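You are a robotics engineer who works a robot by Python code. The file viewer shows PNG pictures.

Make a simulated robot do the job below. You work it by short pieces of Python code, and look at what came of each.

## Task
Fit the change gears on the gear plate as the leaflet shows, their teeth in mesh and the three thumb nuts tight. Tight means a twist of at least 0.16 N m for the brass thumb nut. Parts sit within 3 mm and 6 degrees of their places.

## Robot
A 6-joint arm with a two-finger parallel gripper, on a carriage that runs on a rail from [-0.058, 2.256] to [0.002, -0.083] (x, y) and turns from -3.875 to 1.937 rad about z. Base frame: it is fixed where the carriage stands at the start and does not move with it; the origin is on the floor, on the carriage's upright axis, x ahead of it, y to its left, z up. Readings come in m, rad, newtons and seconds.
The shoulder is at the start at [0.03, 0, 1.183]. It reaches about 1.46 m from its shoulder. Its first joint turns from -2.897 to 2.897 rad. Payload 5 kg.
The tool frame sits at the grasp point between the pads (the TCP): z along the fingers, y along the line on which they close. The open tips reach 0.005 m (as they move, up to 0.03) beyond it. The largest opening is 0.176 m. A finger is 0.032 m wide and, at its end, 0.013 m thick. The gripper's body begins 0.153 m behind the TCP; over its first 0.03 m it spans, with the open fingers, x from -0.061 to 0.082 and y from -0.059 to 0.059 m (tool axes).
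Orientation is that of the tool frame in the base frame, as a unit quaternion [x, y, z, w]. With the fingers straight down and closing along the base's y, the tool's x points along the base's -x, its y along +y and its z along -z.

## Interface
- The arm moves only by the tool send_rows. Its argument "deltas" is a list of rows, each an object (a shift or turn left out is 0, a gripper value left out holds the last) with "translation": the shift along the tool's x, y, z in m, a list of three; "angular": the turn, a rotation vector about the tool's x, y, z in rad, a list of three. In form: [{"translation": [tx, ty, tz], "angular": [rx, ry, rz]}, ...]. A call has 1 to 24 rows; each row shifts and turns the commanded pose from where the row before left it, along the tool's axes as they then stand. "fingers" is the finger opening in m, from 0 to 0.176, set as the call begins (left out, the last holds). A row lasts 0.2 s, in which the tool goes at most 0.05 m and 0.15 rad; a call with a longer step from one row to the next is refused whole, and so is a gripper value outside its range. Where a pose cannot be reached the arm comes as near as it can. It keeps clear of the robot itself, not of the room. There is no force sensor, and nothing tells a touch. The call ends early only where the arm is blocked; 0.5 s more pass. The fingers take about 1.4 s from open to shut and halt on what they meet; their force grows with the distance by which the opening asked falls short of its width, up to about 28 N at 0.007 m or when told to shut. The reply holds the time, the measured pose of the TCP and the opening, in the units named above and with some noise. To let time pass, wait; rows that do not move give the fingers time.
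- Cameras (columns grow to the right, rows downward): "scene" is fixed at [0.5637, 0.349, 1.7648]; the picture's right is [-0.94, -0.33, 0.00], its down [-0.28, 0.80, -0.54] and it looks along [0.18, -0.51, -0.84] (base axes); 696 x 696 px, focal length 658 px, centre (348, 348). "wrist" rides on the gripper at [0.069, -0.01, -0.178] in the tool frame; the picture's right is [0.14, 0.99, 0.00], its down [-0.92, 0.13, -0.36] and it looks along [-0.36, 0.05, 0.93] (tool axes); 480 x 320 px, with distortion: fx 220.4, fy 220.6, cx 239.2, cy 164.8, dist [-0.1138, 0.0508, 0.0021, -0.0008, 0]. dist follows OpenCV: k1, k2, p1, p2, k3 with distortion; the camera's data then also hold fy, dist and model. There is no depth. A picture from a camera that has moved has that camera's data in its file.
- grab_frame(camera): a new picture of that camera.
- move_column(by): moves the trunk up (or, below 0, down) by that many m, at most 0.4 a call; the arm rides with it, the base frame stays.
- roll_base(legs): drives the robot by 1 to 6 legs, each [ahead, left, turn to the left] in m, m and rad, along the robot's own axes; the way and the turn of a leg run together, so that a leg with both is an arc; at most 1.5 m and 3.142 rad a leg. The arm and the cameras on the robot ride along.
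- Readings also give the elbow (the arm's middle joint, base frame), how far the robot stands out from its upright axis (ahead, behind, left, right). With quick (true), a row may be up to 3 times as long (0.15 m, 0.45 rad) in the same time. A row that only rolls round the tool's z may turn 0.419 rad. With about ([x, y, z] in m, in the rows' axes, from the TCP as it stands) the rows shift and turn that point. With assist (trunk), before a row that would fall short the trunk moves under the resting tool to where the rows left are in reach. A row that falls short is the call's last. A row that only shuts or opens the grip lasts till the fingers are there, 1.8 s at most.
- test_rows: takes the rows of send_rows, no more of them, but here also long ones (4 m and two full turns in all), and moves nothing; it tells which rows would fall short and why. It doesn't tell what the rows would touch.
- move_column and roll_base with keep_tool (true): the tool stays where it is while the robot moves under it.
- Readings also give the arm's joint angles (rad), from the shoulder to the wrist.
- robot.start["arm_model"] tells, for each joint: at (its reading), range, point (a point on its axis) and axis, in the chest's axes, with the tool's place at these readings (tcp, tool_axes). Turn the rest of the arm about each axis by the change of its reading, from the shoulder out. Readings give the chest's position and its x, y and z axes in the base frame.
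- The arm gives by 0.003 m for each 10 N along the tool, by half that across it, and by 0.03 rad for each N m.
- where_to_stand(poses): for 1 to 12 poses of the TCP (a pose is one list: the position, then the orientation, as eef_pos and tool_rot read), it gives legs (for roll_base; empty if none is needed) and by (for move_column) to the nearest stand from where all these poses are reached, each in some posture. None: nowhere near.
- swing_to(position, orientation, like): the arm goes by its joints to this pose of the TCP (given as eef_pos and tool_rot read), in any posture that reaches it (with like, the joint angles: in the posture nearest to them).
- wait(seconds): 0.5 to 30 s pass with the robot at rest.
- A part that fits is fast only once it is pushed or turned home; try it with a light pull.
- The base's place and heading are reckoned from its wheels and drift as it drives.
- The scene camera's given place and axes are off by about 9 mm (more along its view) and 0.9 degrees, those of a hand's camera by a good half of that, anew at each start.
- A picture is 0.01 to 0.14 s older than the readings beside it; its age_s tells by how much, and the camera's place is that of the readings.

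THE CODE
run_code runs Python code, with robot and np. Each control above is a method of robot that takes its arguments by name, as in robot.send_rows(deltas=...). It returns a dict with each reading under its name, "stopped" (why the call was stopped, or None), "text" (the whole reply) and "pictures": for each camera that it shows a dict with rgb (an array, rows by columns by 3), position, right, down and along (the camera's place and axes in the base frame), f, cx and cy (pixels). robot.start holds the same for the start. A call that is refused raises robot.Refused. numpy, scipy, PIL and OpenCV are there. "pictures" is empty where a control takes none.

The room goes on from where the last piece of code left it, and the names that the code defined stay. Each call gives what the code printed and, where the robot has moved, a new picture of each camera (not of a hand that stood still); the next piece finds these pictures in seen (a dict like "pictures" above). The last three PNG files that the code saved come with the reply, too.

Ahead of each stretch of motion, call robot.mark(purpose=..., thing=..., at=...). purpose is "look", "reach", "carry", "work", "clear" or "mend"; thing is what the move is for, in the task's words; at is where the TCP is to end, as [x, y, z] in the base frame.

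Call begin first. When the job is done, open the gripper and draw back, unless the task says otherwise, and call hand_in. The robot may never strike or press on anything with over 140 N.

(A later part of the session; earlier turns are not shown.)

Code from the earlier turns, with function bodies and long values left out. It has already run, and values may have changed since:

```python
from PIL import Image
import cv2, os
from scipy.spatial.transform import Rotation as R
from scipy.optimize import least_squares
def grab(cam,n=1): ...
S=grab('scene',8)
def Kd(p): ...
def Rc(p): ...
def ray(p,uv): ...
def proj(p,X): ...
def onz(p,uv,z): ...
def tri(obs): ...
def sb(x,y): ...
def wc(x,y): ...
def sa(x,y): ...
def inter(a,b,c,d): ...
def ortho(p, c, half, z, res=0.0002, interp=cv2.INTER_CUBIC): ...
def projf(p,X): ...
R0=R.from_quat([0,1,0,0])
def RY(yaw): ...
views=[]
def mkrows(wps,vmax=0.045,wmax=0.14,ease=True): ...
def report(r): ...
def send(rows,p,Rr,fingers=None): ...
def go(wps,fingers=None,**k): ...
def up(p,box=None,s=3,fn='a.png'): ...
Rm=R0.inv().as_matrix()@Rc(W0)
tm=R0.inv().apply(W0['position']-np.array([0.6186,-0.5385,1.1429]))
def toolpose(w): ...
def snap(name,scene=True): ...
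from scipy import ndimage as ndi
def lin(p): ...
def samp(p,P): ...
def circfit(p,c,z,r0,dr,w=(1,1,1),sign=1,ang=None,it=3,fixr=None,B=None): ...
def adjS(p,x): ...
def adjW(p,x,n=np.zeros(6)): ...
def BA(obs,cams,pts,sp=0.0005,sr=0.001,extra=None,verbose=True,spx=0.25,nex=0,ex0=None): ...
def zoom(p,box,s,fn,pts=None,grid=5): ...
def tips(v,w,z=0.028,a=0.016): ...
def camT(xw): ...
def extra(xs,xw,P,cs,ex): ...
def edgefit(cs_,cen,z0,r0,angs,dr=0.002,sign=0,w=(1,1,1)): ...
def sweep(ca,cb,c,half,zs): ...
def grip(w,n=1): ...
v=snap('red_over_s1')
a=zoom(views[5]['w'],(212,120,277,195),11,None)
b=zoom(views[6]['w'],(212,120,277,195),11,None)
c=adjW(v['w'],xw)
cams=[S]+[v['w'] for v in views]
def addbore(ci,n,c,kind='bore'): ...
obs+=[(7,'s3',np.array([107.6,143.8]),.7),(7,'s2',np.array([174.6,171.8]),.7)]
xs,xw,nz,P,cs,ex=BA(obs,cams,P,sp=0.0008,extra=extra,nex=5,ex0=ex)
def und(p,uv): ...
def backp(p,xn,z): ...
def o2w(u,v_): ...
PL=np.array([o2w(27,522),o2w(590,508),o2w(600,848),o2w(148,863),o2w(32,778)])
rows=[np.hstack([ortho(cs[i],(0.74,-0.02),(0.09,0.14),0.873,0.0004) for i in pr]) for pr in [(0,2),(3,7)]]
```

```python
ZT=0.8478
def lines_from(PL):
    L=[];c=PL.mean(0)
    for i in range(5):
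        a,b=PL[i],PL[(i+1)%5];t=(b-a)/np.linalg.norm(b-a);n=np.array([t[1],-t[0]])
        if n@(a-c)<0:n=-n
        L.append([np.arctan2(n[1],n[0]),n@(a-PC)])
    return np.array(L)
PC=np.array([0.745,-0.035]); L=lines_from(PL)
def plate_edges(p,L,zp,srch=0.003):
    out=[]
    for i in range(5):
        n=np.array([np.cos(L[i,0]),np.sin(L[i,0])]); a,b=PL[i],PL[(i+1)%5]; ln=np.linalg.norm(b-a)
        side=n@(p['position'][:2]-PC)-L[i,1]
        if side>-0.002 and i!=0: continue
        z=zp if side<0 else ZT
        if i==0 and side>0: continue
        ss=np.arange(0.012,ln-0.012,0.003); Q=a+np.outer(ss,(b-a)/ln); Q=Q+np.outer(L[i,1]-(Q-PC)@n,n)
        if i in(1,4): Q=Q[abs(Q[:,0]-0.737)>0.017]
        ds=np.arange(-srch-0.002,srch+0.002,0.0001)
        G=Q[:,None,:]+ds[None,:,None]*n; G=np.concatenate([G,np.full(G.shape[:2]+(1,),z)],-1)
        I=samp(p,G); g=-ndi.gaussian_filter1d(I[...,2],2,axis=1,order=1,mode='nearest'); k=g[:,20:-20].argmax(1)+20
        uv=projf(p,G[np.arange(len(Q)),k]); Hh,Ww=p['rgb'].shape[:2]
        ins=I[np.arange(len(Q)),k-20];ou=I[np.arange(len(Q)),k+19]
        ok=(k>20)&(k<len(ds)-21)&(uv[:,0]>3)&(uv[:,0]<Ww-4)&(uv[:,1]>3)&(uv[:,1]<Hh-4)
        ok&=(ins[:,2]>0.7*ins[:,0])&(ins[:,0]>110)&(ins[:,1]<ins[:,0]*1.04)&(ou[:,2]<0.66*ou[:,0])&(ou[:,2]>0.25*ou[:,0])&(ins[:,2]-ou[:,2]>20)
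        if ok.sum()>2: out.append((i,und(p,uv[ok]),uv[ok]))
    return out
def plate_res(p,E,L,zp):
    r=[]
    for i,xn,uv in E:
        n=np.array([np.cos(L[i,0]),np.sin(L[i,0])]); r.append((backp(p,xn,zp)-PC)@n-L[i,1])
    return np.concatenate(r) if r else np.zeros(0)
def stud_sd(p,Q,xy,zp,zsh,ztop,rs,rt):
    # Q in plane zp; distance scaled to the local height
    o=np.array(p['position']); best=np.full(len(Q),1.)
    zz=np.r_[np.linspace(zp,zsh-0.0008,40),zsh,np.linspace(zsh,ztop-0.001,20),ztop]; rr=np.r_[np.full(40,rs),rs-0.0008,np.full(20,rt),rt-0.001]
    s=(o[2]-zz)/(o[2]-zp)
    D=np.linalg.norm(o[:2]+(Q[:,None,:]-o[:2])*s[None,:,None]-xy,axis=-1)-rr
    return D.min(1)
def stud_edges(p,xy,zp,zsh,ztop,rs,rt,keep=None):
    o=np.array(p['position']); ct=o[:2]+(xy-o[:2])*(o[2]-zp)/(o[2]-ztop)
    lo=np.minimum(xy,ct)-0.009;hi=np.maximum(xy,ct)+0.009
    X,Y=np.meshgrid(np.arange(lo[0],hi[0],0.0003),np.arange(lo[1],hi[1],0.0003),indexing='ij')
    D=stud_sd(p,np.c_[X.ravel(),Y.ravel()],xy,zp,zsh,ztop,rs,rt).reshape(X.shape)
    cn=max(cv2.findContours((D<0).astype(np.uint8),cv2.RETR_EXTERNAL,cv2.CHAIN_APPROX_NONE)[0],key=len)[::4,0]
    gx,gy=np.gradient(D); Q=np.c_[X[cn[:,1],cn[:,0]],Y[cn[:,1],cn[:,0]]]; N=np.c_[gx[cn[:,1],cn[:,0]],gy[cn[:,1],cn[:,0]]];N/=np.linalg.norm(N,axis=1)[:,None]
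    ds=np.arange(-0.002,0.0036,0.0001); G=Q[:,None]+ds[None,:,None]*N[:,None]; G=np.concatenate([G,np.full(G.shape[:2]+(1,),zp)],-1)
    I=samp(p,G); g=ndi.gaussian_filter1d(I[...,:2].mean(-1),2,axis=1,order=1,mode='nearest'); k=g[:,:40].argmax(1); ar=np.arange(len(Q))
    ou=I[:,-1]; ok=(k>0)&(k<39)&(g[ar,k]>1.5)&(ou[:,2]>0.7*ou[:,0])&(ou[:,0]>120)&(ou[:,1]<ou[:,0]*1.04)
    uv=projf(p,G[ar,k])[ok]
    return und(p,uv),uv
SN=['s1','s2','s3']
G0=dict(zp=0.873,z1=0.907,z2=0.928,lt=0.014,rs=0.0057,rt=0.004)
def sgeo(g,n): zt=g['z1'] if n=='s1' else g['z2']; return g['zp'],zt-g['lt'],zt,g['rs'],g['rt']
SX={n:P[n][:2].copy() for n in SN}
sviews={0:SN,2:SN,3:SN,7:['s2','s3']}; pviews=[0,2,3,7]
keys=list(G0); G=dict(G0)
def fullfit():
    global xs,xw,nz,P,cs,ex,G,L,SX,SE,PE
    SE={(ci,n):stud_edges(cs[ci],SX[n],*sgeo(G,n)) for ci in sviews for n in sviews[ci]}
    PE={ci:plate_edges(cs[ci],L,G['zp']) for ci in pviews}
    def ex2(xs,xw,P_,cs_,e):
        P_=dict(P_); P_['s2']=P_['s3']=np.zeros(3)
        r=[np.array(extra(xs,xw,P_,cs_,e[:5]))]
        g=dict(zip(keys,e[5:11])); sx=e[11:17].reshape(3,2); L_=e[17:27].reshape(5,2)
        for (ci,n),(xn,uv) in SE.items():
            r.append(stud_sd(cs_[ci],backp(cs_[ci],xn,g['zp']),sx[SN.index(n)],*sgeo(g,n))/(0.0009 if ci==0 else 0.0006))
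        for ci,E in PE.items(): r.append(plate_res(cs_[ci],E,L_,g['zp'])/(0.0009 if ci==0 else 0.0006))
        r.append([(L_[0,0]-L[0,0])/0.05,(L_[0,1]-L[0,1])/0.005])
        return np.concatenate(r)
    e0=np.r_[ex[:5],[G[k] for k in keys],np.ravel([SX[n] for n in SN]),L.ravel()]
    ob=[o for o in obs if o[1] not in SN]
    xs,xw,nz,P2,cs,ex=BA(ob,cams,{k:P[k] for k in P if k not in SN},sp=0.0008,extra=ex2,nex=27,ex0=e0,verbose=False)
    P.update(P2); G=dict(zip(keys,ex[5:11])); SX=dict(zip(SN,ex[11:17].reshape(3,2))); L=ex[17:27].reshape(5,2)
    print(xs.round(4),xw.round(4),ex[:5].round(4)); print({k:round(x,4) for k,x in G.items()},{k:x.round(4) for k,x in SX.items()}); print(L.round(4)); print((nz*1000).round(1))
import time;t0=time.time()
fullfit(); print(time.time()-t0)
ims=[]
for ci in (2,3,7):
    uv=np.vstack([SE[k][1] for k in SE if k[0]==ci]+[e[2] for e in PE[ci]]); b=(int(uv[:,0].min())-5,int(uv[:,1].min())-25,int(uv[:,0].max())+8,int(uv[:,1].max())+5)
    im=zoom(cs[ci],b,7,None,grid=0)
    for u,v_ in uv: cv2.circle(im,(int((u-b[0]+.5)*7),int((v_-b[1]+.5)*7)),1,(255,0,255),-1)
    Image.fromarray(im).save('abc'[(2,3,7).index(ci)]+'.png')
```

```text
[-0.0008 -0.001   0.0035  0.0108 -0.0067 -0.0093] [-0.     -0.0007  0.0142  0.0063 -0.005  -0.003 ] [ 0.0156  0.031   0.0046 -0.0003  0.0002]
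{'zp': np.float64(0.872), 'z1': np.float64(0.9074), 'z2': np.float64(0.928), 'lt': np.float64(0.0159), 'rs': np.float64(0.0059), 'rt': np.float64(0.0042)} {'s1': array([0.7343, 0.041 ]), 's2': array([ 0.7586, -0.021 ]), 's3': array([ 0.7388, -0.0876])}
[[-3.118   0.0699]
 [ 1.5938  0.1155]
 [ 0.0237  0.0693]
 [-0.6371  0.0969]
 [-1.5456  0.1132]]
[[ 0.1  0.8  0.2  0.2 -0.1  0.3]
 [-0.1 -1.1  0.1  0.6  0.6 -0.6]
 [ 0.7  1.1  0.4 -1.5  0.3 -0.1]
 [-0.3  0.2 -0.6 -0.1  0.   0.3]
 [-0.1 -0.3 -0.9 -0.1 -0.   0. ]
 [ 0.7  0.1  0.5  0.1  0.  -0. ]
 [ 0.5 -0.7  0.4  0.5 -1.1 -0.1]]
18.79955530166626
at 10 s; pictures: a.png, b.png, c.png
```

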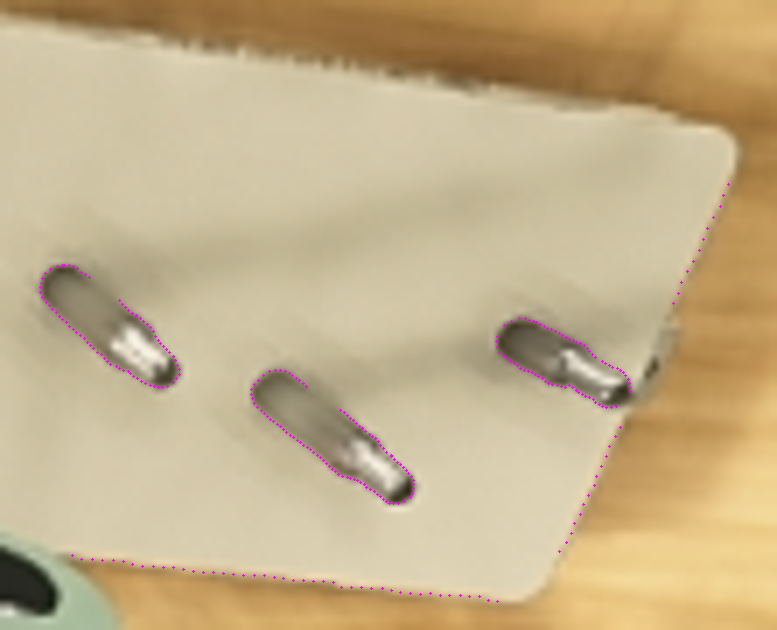

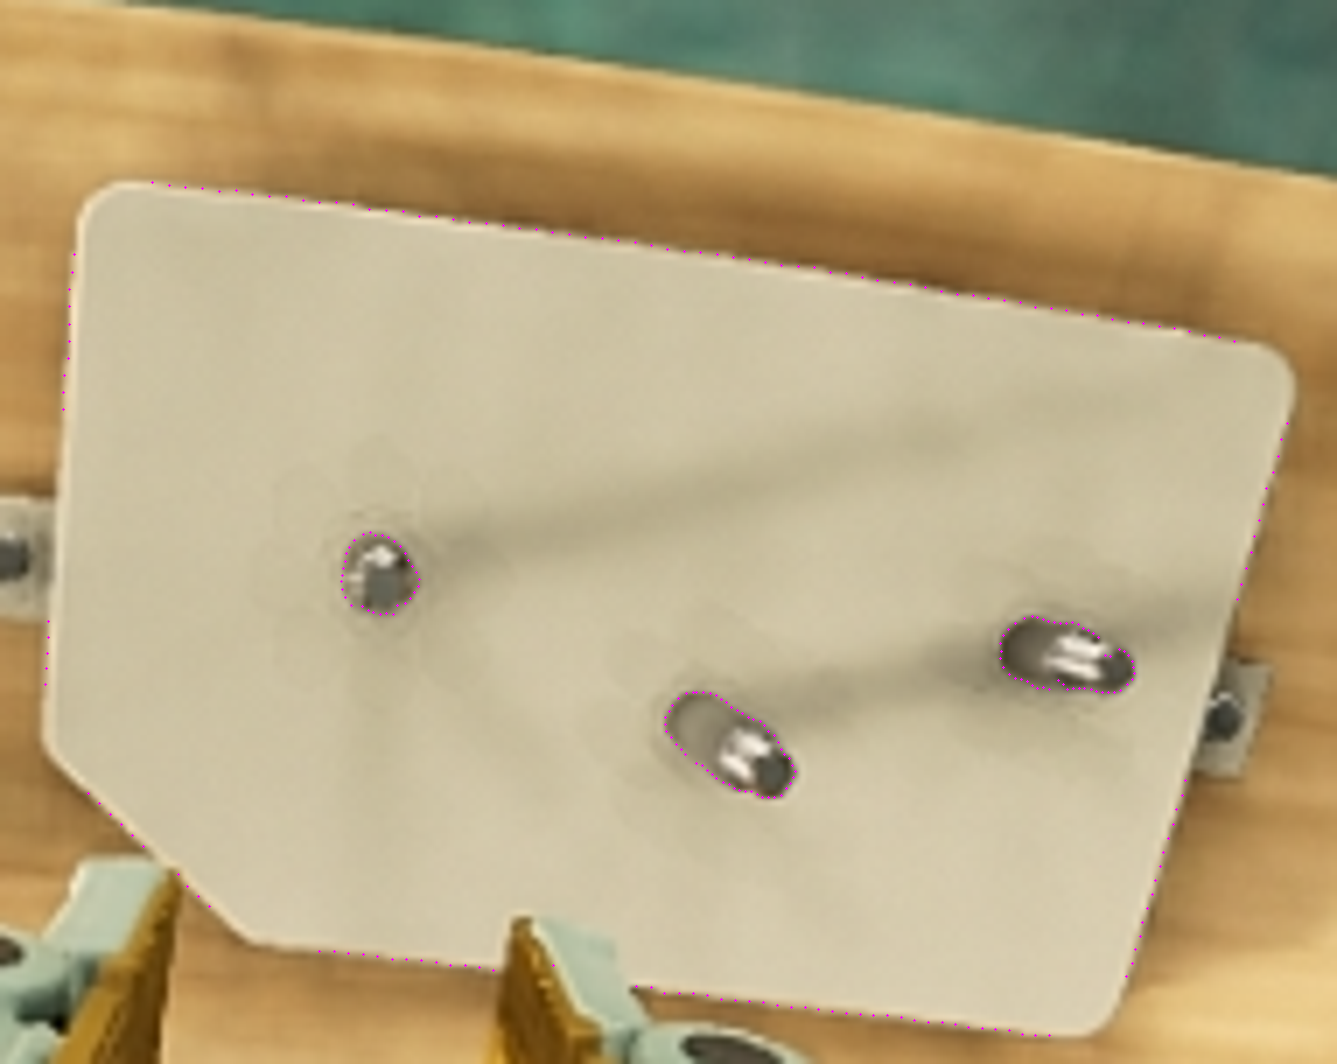

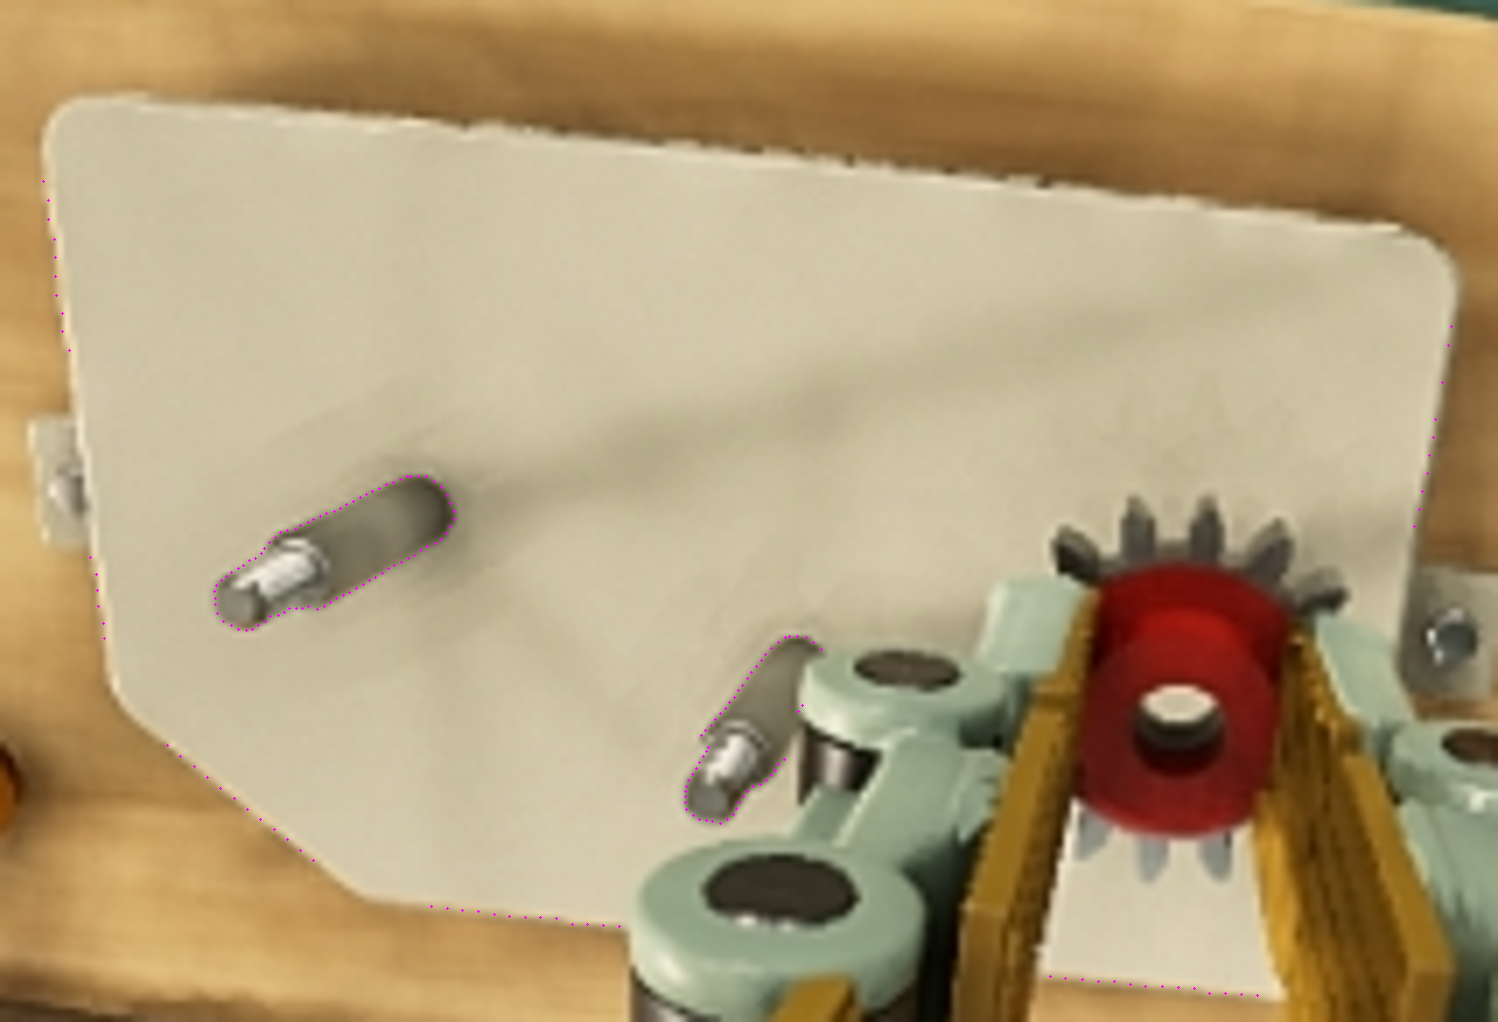

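```python
def truepose(c):
    M=Rc(c)@(R.from_rotvec(xw[3:6]).as_matrix()@Rm).T
    return np.array(c['position'])-M@(tm+xw[:3]),R.from_matrix(M)
def locate(v,studs=(),bores=(),plate=True,verbose=True):
    n=np.zeros(6)
    for it in range(2):
        c=adjW(v['w'],xw,n)
        E=plate_edges(c,L,G['zp']) if plate else []
        Sx={s:stud_edges(c,SX[s],*sgeo(G,s)) for s in studs}
        B=[]
        for b in bores:
            if b.startswith('nut'): cc,rr,e=circfit(c,P[b],P[b][2],0.004,0.0025,w=(0,1,0))
            else: cc,rr,e=circfit(c,P[b],P[b][2],0.006,0.0025,sign=0)
            if e<0.25: B.append((b,projf(c,cc)[0]))
        def f(n):
            c=adjW(v['w'],xw,n); r=[n[:3]/0.0008,n[3:]/0.001,plate_res(c,E,L,G['zp'])/0.0006]
            for s,(xn,uv) in Sx.items(): r.append(stud_sd(c,backp(c,xn,G['zp']),SX[s],*sgeo(G,s))/0.0006)
            for b,uv in B: r.append((projf(c,P[b])[0]-uv)/0.2)
            return np.concatenate(r)
        s=least_squares(f,n,x_scale=0.001,loss='soft_l1',f_scale=1.0); n=s.x
    c=adjW(v['w'],xw,n); v['c']=c; v['p'],v['R']=truepose(c)
    if verbose: print('locate n',(n*1000).round(1),'edges',[(i,len(x)) for i,x,_ in E],{s:len(x[0]) for s,x in Sx.items()},[b for b,_ in B],'rms',np.sqrt(np.mean(s.fun**2)).round(2),'\n  TCP',v['p'].round(4),'minus cmd',((v['p']-v['cmd'][0])*1000).round(1),'rot',(v['R']*v['cmd'][1].inv()).as_rotvec().round(4))
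    return c
def incam(v):
    q=camT(xw); q['rgb']=v['w']['rgb']; return q
for i in (4,5): print(truepose(cs[i+1])[0])
v=views[6]; c=locate(v,['s2','s3'],['nut2','nut3','blue'])
zt=0.0216
hb,rr,e=circfit(incam(v),(0.001,0),zt,0.006,0.002,sign=0); print(hb,rr,e)
hd=circfit(incam(v),(0.001,0),zt+0.01,0.0193,0.002,w=(1,-.5,-.5),sign=-1,ang=np.r_[np.arange(-35,36,4),np.arange(150,211,4)],fixr=0.0193); print(hd)
print('bore top',v['p']+v['R'].apply(hb),'bottom',v['p']+v['R'].apply(hb+[0,0,0.02]),SX['s1'])
```

```text
[0.96517175 0.03386127 0.90334843]
[0.9641704  0.03348125 0.89957548]
locate n [ 0.5 -0.7  0.4  0.4 -1.2 -0. ] edges [(1, 12), (2, 27), (3, 12), (4, 16)] {'s2': 55, 's3': 82} ['nut2', 'nut3', 'blue'] rms 0.47 
  TCP [0.7359 0.0419 0.9613] minus cmd [0.4 0.8 1.3] rot [ 0.0008 -0.0048 -0.0027]
[ 7.27047947e-04 -4.75857214e-05  2.16000000e-02] 0.006213442636490947 0.03925905994632682
(array([ 0.00061565, -0.00010215,  0.0316    ]), 0.0193, np.float64(0.04784823440530014))
bore top [0.73531546 0.041828   0.93970927] bottom [0.73541058 0.0418439  0.91970951] [0.73434115 0.0410293 ]
at 10 s; pictures: none, as the robot has not moved
```

```python
r=go([((0.7345,0.0403,0.951),R0,0.01),((0.7345,0.0403,0.935),R0,0.008)])
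v=snap('red_on_tip'); c=locate(v,['s2','s3'],['nut3','blue'])
hb,rr,e=circfit(incam(v),(0.001,0),zt,0.006,0.002,sign=0); print(hb,rr,e)
print('bore top',v['p']+v['R'].apply(hb),'bottom',v['p']+v['R'].apply(hb+[0,0,0.02]),SX['s1'])
zoom(v['w'],(212,120,277,195),11,'a.png',projf(c,[*SX['s1'],G['z1']]))
```

```text
t 11.1 pos [0.7341, 0.0399, 0.9344] err mm [-0.4 -0.4 -0.6] rot err [ 0.002  0.    -0.004] w 0.0252 j7 0.058 stopped None
7 red_on_tip cam-derived [0.7352 0.0392 0.9356] err mm [ 0.7 -1.1  0.6] rot err [-0.0012  0.0001 -0.0022]
locate n [ 0.2  1.4 -0.4  1.7  0.2 -0.4] edges [(1, 12), (2, 31), (3, 12), (4, 16)] {'s2': 49, 's3': 90} ['nut3', 'blue'] rms 0.55 
  TCP [0.7354 0.0406 0.9352] minus cmd [0.9 0.3 0.2] rot [ 0.0005  0.0003 -0.0027]
[-0.00035473  0.00030838  0.0216    ] 0.00555201802811386 0.18537289488576575
bore top [0.73572117 0.04090318 0.91360304] bottom [0.73571591 0.04091357 0.89360304] [0.73434115 0.0410293 ]
at 11 s; pictures: scene, wrist, a.png
```

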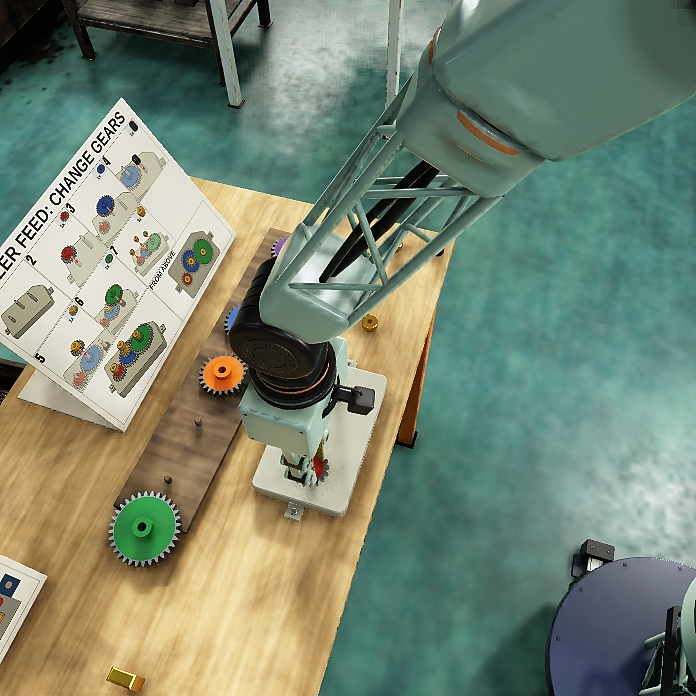

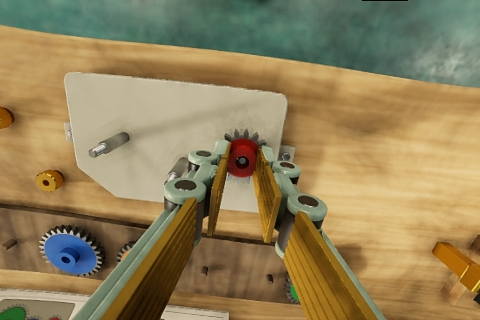

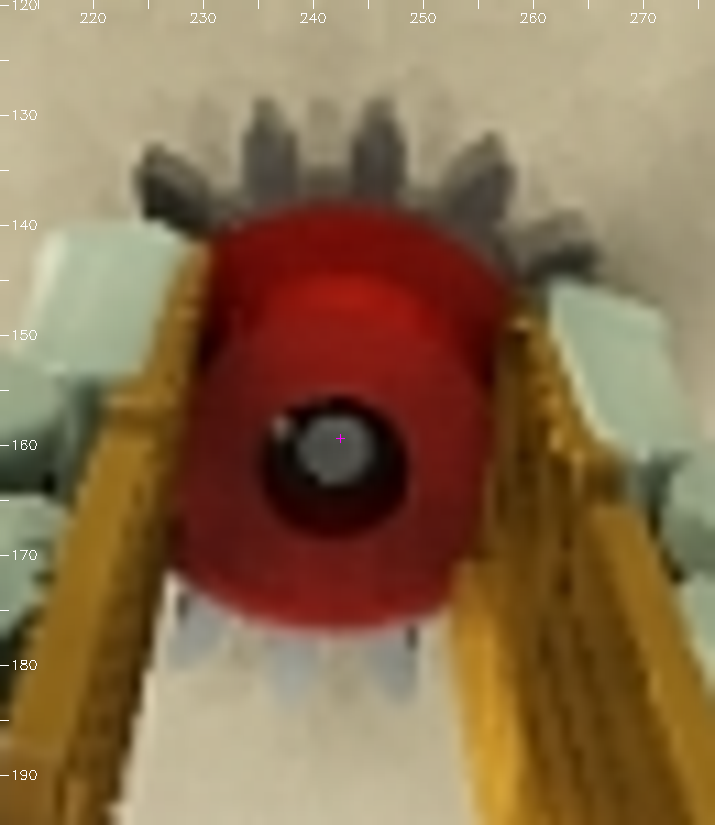

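```python
r=go([((0.7345,0.0402,0.927),R0,0.004),((0.7345,0.0402,0.9130),R0,0.007)])
v=snap('red_down'); c=locate(v,['s3'],['nut3','blue'])
hd=circfit(incam(v),(0.001,0),zt+0.01,0.0193,0.002,w=(1,-.5,-.5),sign=-1,ang=np.r_[np.arange(-35,36,4),np.arange(150,211,4)],fixr=0.0193); print(hd, v['p']+v['R'].apply(hd[0]))
zoom(v['w'],(212,120,277,195),11,'a.png',projf(c,[*SX['s1'],G['z1']]))
```

```text
t 12.3 pos [0.7354, 0.0402, 0.9135] err mm [0.9 0.  0.5] rot err [ 0.002  0.    -0.004] w 0.0252 j7 0.059 stopped None
8 red_down cam-derived [0.7348 0.0398 0.914 ] err mm [ 0.3 -0.4  1. ] rot err [ 0.0006 -0.0029 -0.004 ]
locate n [0.6 0.8 0.2 0.2 1.8 0.2] edges [(1, 12), (2, 31), (3, 12), (4, 16)] {'s3': 100} ['nut3', 'blue'] rms 0.48 
  TCP [0.7353 0.0407 0.9142] minus cmd [0.8 0.5 1.2] rot [ 0.0008 -0.0011 -0.0037]
(array([ 0.00056269, -0.00012518,  0.0316    ]), 0.0193, np.float64(0.0423037334948941)) [0.73478927 0.04056195 0.88263074]
at 12 s; pictures: scene, wrist, a.png
```

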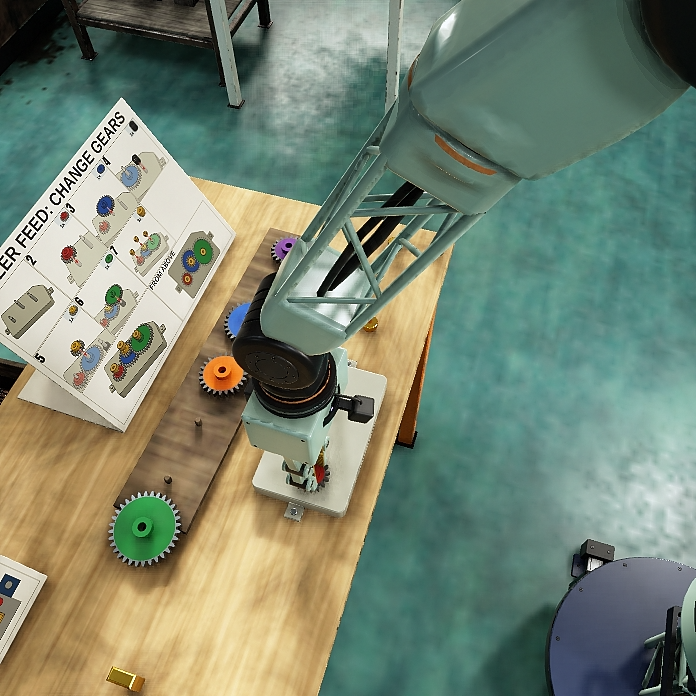

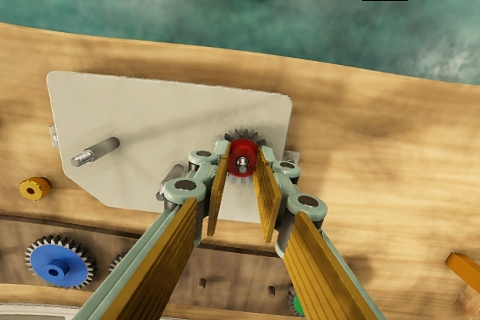

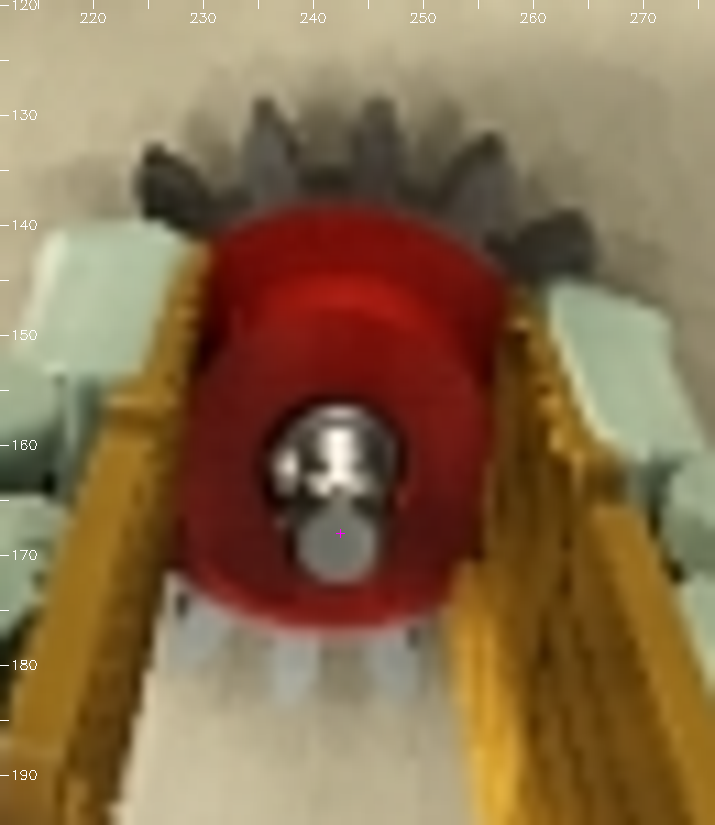

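```python
robot.mark(purpose='clear',thing='red gear',at=[0.7345,0.040,0.965])
r=grip(0.044)
v=snap('red_open')
r=go([((0.7345,0.0402,0.935),R0,0.022),((0.745,0.035,0.972),R0)])
v=snap('red_left'); c=locate(v,['s3','s2'],['nut3','blue','nut2'])
zoom(v['w'],(190,100,290,190),10,'a.png',projf(c,[*SX['s1'],G['z1']]))
robot.mark(purpose='reach',thing='blue gear',at=[0.9257,-0.1804,0.900])
r=go([((0.80,-0.03,0.985),R0),((0.91,-0.165,0.965),R0),((0.9247,-0.1800,0.932),R0,0.02)])
v=snap('over_blue'); c=locate(v,[],['blue','orange','purple'],plate=False)
```

```text
t 13.1 pos [0.7354, 0.04, 0.9137] err mm [ 0.9 -0.2  0.7] rot err [ 0.002 -0.002 -0.004] w 0.0437 j7 0.059 stopped None
9 red_open cam-derived [0.7348 0.0397 0.9141] err mm [ 0.3 -0.5  1.1] rot err [ 0.0008 -0.0035 -0.0036]
t 14.6 pos [0.7455, 0.0325, 0.9713] err mm [ 0.5 -2.5 -0.7] rot err [ 0.002  0.    -0.004] w 0.0437 j7 0.049 stopped None
10 red_left cam-derived [0.7473 0.0344 0.9719] err mm [ 2.3 -0.6 -0.1] rot err [ 0.0016 -0.0006 -0.0038]
locate n [ 0.6 -0.2 -0.  -1.4  0.6  0.7] edges [(0, 68), (1, 12), (2, 25), (3, 12), (4, 16)] {'s3': 75, 's2': 25} ['nut3', 'blue', 'nut2'] rms 0.48 
  TCP [0.7479 0.0342 0.9718] minus cmd [ 2.9 -0.8 -0.2] rot [ 0.0002 -0.     -0.0031]
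t 16.6 pos [0.9237, -0.1794, 0.9338] err mm [-1.   0.6  1.8] rot err [ 0.004  0.    -0.004] w 0.0437 j7 -0.197 stopped None
11 over_blue cam-derived [ 0.9242 -0.1789  0.9349] err mm [-0.5  1.1  2.9] rot err [ 0.0022  0.0001 -0.0041]
locate n [-0.3  0.1 -1.1  0.1  0.   0.6] edges [] {} ['blue', 'orange', 'purple'] rms 0.52 
  TCP [ 0.9239 -0.1788  0.9338] minus cmd [-0.8  1.2  1.8] rot [ 0.0023  0.0001 -0.0035]
at 17 s; pictures: scene, wrist, a.png
```

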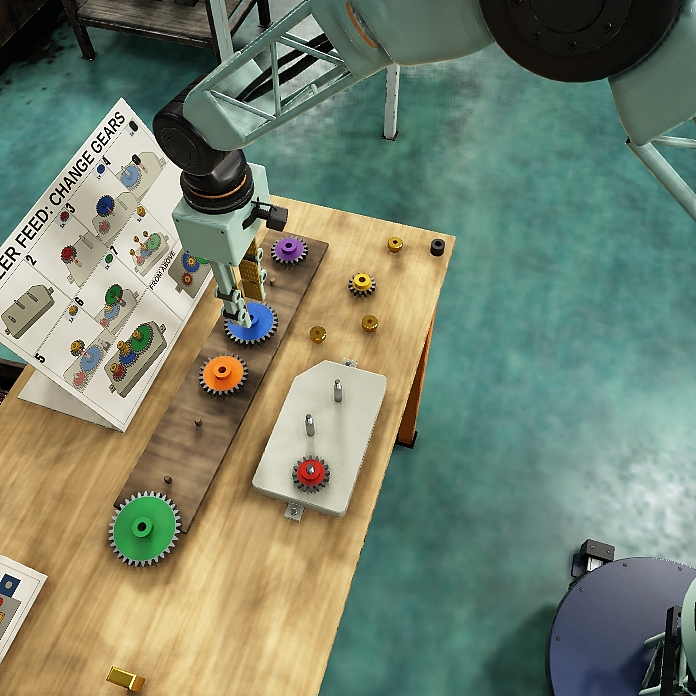

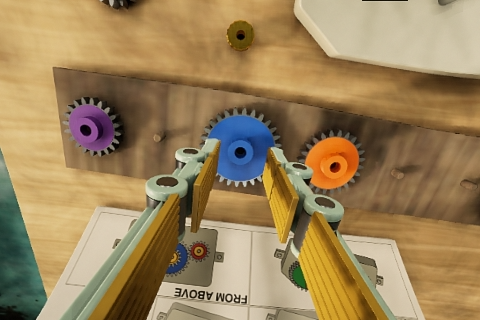

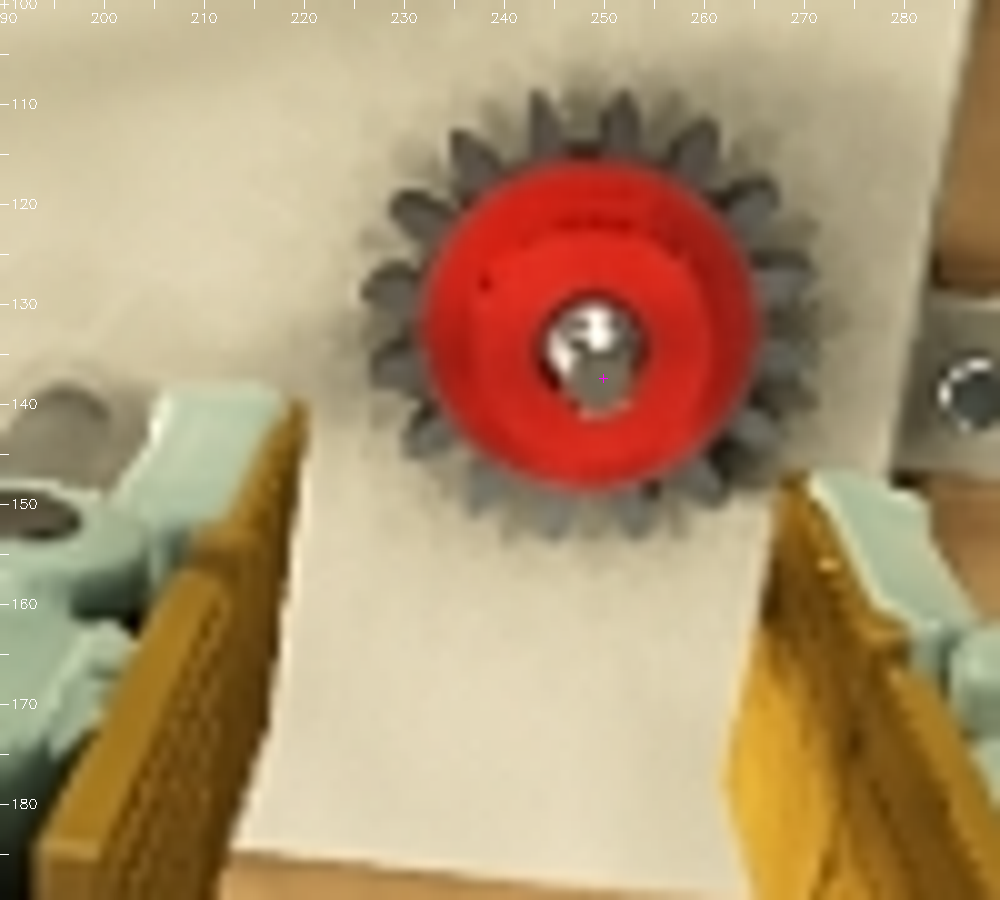

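```python
SX['s1']=np.array([0.7347,0.0407])
r=go([((0.9255,-0.1812,0.912),R0,0.02),((0.9255,-0.1812,0.8992),R0,0.008)])
v=snap('at_blue'); c=locate(v,[],['blue','orange','purple','nut3'],plate=False)
print('hub in tool',v['R'].inv().apply(P['blue']-v['p']))
```

```text
t 17.8 pos [0.9251, -0.181, 0.8989] err mm [-0.4  0.2 -0.3] rot err [ 0.002  0.    -0.004] w 0.0437 j7 -0.197 stopped None
12 at_blue cam-derived [ 0.9251 -0.1815  0.901 ] err mm [-0.4 -0.3  1.8] rot err [ 0.0008 -0.0016 -0.0043]
locate n [ 0.4  0.4 -1.1 -0.3  0.2  0.3] edges [] {} ['blue', 'orange', 'purple', 'nut3'] rms 1.1 
  TCP [ 0.9255 -0.1811  0.9   ] minus cmd [0.  0.1 0.8] rot [ 0.0005 -0.0015 -0.0041]
hub in tool [5.48704348e-06 6.78100155e-04 2.20359701e-02]
at 18 s; pictures: scene, wrist
```

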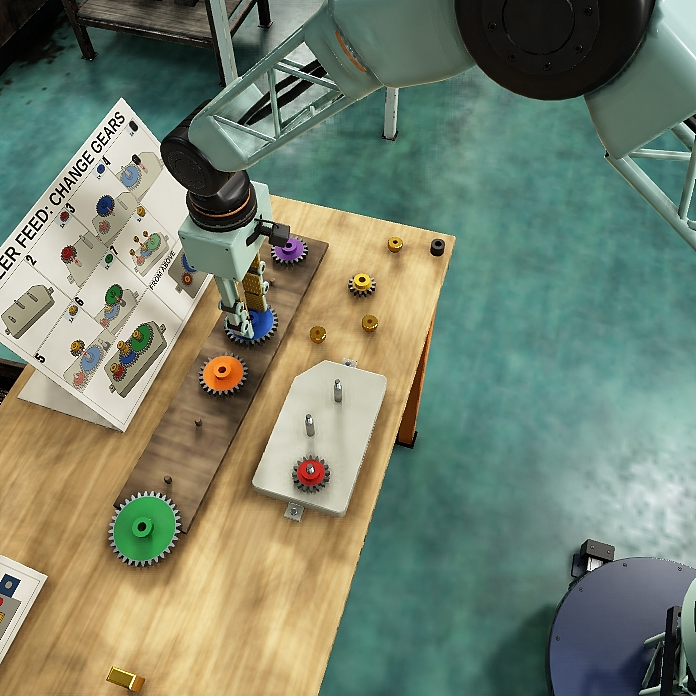

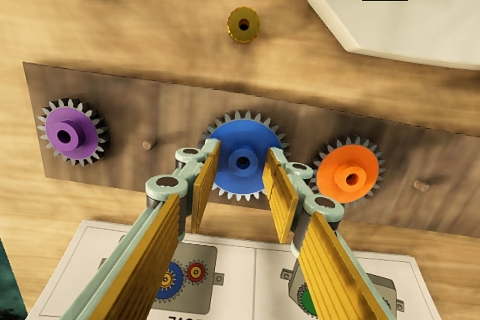

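```python
r=grip(0.0)
vg=snap('blue_grip')
robot.mark(purpose='carry',thing='blue gear',at=[0.7586,-0.021,0.914])
r=go([((0.9255,-0.1808,0.93),R0,0.016),((0.91,-0.165,0.975),R0),((0.87,-0.128,0.992),R0),((0.775,-0.036,0.992),R0),((0.7580,-0.0215,0.980),R0,0.02)])
v=snap('blue_over_s2'); c=locate(v,['s3'],['nut2','nut3'])
a=zoom(vg['w'],(190,100,295,215),7,None); b=zoom(v['w'],(190,100,295,215),7,None)
Image.fromarray(np.hstack([a,b])).save('a.png')
```

```text
t 19.1 pos [0.925, -0.1807, 0.8987] err mm [-0.5  0.5 -0.5] rot err [ 0.002  0.    -0.004] w 0.0259 j7 -0.195 stopped None
13 blue_grip cam-derived [ 0.925  -0.1812  0.9008] err mm [-0.5  0.   1.6] rot err [ 0.0011 -0.0014 -0.0052]
t 21.8 pos [0.7579, -0.0207, 0.9817] err mm [-0.1  0.8  1.7] rot err [ 0.    -0.002 -0.002] w 0.0255 j7 -0.024 stopped None
14 blue_over_s2 cam-derived [ 0.7596 -0.0202  0.9811] err mm [1.6 1.3 1.1] rot err [ 0.0001 -0.0039 -0.0028]
locate n [-0.4 -0.4  0.6  0.   1.3  0.2] edges [(0, 68), (1, 27), (2, 4), (3, 12), (4, 15)] {'s3': 52} ['nut2', 'nut3'] rms 0.39 
  TCP [ 0.7593 -0.0206  0.9816] minus cmd [1.3 0.9 1.6] rot [ 0.0002 -0.0026 -0.0025]
at 22 s; pictures: scene, wrist, a.png
```

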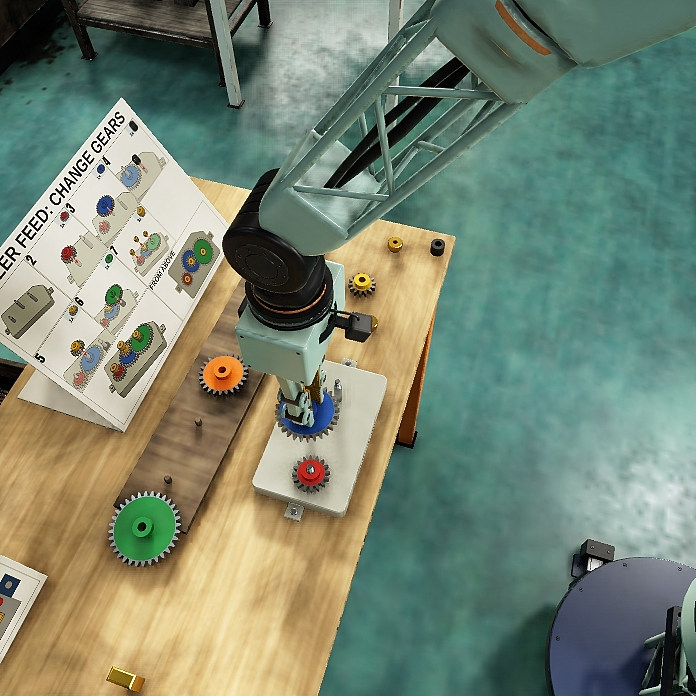

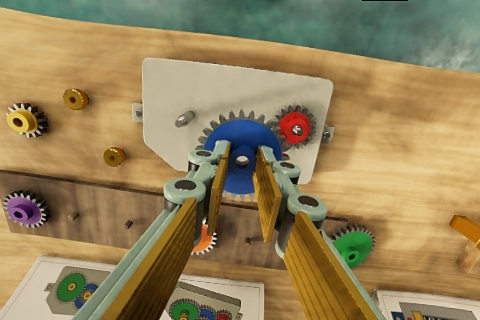

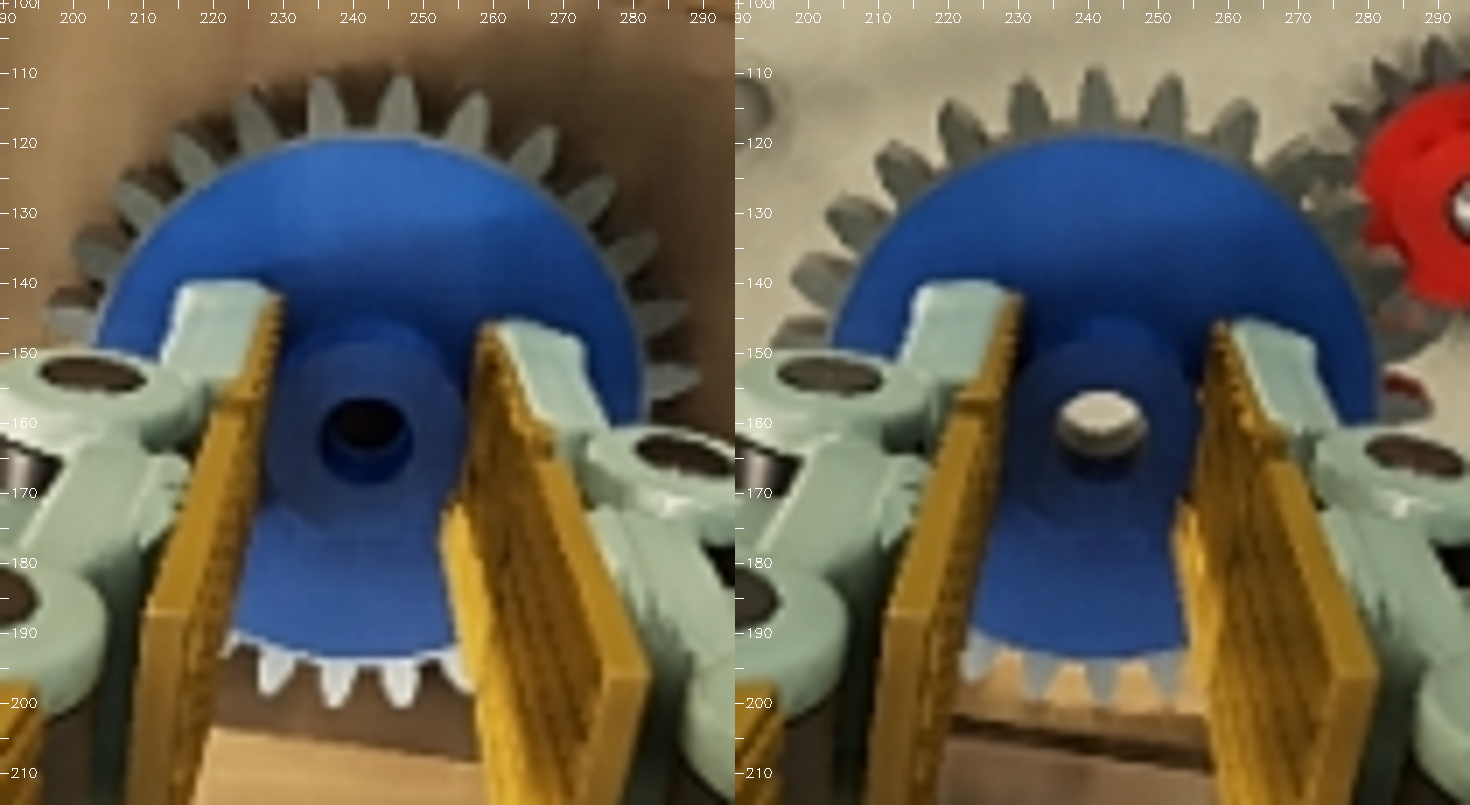

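```python
def phase(p,c,z,N,a0=0,a1=360,dark=True,rr=None):
    rp=1.5e-3*N
    rs=np.arange(rp-0.002,rp+0.0021,0.0005) if rr is None else rr
    th=np.radians(np.arange(a0,a1,0.5))
    Q=np.stack([c[0]+np.outer(np.cos(th),rs),c[1]+np.outer(np.sin(th),rs),np.full((len(th),len(rs)),z)],-1)
    I=samp(p,Q).mean(-1).mean(-1); I=I-ndi.uniform_filter1d(I,int(720/N),mode='reflect')
    w=np.hanning(len(th)) if a1-a0<360 else 1
    F=np.sum(w*I*np.exp(1j*N*th))*(-1 if dark else 1)
    return np.degrees(np.angle(F))/N%(360/N),abs(F)/np.sum(w*abs(I))
v10=views[10]
for z in (0.882,0.877):
    print('red',z,phase(v10['c'],SX['s1'],z,16),phase(v10['c'],SX['s1'],z,16,100,260),phase(adjS(v['s'],xs),SX['s1'],z,16),phase(c,SX['s1'],z,16,60,220))
zt=0.022
hd=circfit(incam(v),(0.0,0),zt+0.01,0.0372,0.002,w=(-1,0,1),sign=-1,ang=np.r_[np.arange(-60,61,3),np.arange(164,197,3)]); print(hd)
cw=v['p']+v['R'].apply(hd[0]); print('disc centre',cw,SX['s2'])
for dz in (0,-0.005):
    print('blue',phase(c,cw,cw[2]+dz,28,130,215),phase(c,cw,cw[2]+dz,28,160,215), phase(adjS(v['s'],xs),cw,cw[2]+dz,28,30,150))
def meshturn(c1,N1,ph1,c2,N2,ph2):
    # turn (deg, about base z) of gear 2 that meshes it with gear 1
    d=np.degrees(np.arctan2(c2[1]-c1[1],c2[0]-c1[0]))
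    u1=(ph1-d)*N1/360; u2=(ph2-(d+180))*N2/360
    e=(u1+u2-0.5+0.5)%1-0.5
    return -e*360/N2
def drawgear(im,c0,half,res,c,N,ph,col=(255,0,255)):
    for k in range(N):
        a=np.radians(ph+360*k/N); q=[np.array(c[:2])+r_*np.array([np.cos(a),np.sin(a)]) for r_ in(1.5e-3*N-0.003,1.5e-3*N+0.003)]
        T=lambda q:(int(((q[1]-c0[1]+half)/res-.5)*16),int(((q[0]-c0[0]+half)/res-.5)*16))
        cv2.line(im,T(q[0]),T(q[1]),col,1,cv2.LINE_AA,4)
    return im
phr=phase(v10['c'],SX['s1'],0.879,16)[0]; phb=phase(c,cw,cw[2]-0.003,28,145,215)[0]
print(phr,phb,meshturn(SX['s1'],16,phr,SX['s2'],28,phb))
Image.fromarray(np.hstack([drawgear(ortho(v10['c'],SX['s1'],0.05,0.882,0.00015),SX['s1'],0.05,0.00015,SX['s1'],16,phr),drawgear(ortho(c,cw,0.05,cw[2],0.00015),cw,0.05,0.00015,cw,28,phb)])).save('a.png')
```

```text
red 0.882 (np.float64(21.290031360738862), np.float64(0.1799833598738542)) (np.float64(1.2808675078057916), np.float64(0.5329968576279746)) (np.float64(15.371866585994894), np.float64(0.09985671950512442)) (np.float64(4.10786644092564), np.float64(0.6434297232361456))
red 0.877 (np.float64(1.0220363881002588), np.float64(0.37321807728055617)) (np.float64(0.632826016101013), np.float64(0.6565284284024273)) (np.float64(21.470514634501054), np.float64(0.45785054777275686)) (np.float64(1.3408925946116772), np.float64(0.6493585073016838))
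(array([ 7.87349607e-07, -3.39844914e-05,  3.20000000e-02]), np.float64(0.03745253433011944), np.float64(0.08806611018268573))
disc centre [ 0.75934898 -0.0205925   0.94963636] [ 0.7586355 -0.0210325]
blue (np.float64(9.358709704999892), np.float64(0.69414883867566)) (np.float64(8.797810012744439), np.float64(0.6827991255036622)) (np.float64(0.1244488982667917), np.float64(0.3937558482211243))
blue (np.float64(8.759272323259763), np.float64(0.7231466087562924)) (np.float64(8.761888280680683), np.float64(0.7223775379293562)) (np.float64(9.780633455287933), np.float64(0.6283380855434519))
0.5523648827583015 8.944453560540161 4.757119970866042
at 22 s; pictures: a.png
```

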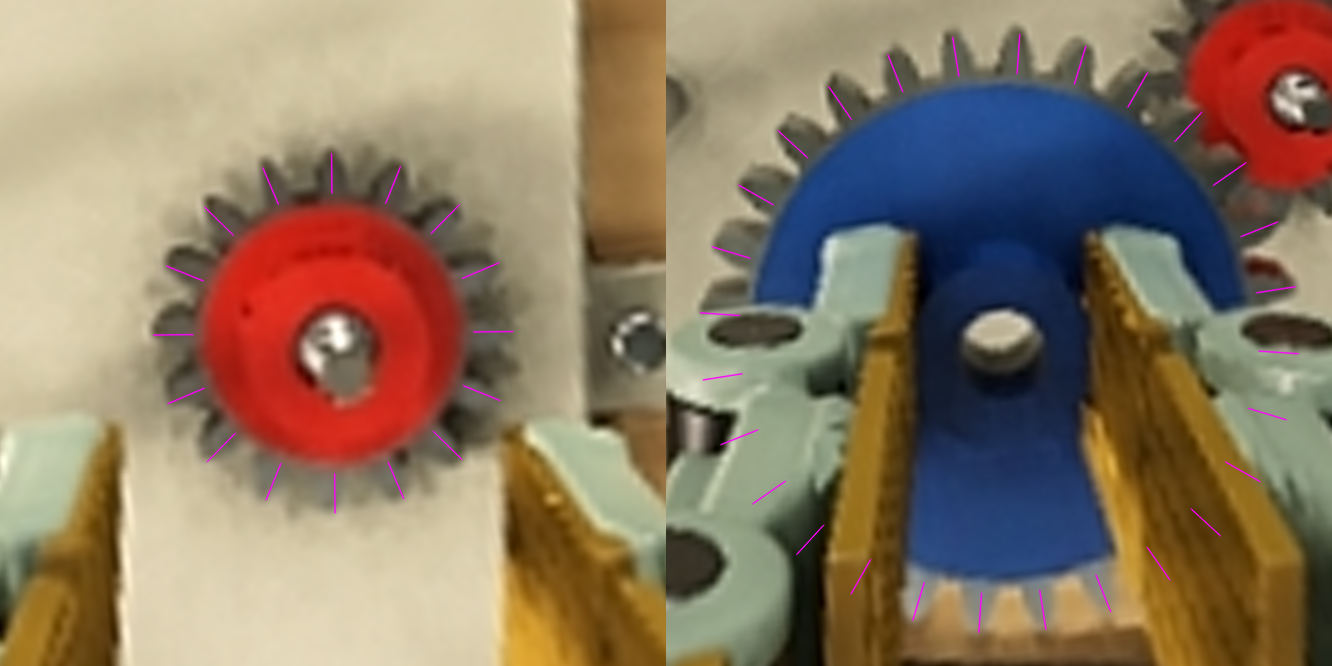

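```python
Rb=RY(np.radians(4.8))
r=go([((0.7574,-0.0218,0.970),Rb,0.01),((0.7574,-0.0218,0.9555),Rb,0.008)])
v=snap('blue_on_tip'); c=locate(v,['s3'],['nut2','nut3'])
def held(v,rad,w,zt,ang=np.r_[np.arange(-60,61,3),np.arange(164,197,3)]):
    hd=circfit(incam(v),(0.0,0),zt+0.01,rad,0.002,w=w,sign=-1,ang=ang); cw=v['p']+v['R'].apply(hd[0]); print('held',hd,'world',cw.round(4)); return cw
cw=held(v,0.0372,(-1,0,1),zt); print(SX['s2'])
phb=phase(c,cw,cw[2]-0.005,28,160,225)[0]; print(phb,meshturn(SX['s1'],16,0.7,SX['s2'],28,phb))
zoom(v['w'],(212,130,277,195),11,'a.png',projf(c,[*SX['s2'],G['z2']]))
```

```text
t 23.1 pos [0.7591, -0.0227, 0.9559] err mm [ 1.7 -0.9  0.4] rot err [ 0.0038  0.0042 -0.0037] w 0.0255 j7 -0.113 stopped None
15 blue_on_tip cam-derived [ 0.7579 -0.0212  0.9574] err mm [0.5 0.6 1.9] rot err [ 0.0003  0.0034 -0.0041]
locate n [ 1.3 -0.6 -0.5  1.4  0.2  0.1] edges [(0, 68), (1, 27), (3, 12), (4, 16)] {'s3': 53} ['nut2', 'nut3'] rms 0.4 
  TCP [ 0.7591 -0.0218  0.9568] minus cmd [ 1.7 -0.   1.3] rot [ 0.0017  0.0036 -0.004 ]
held (array([-1.89667477e-05, -6.01339247e-05,  3.20000000e-02]), np.float64(0.03743532620899075), np.float64(0.08428729459981898)) world [ 0.759  -0.0218  0.9248]
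[ 0.7586355 -0.0210325]
0.6152832469460062 0.14478450317922562
at 23 s; pictures: scene, wrist, a.png
```

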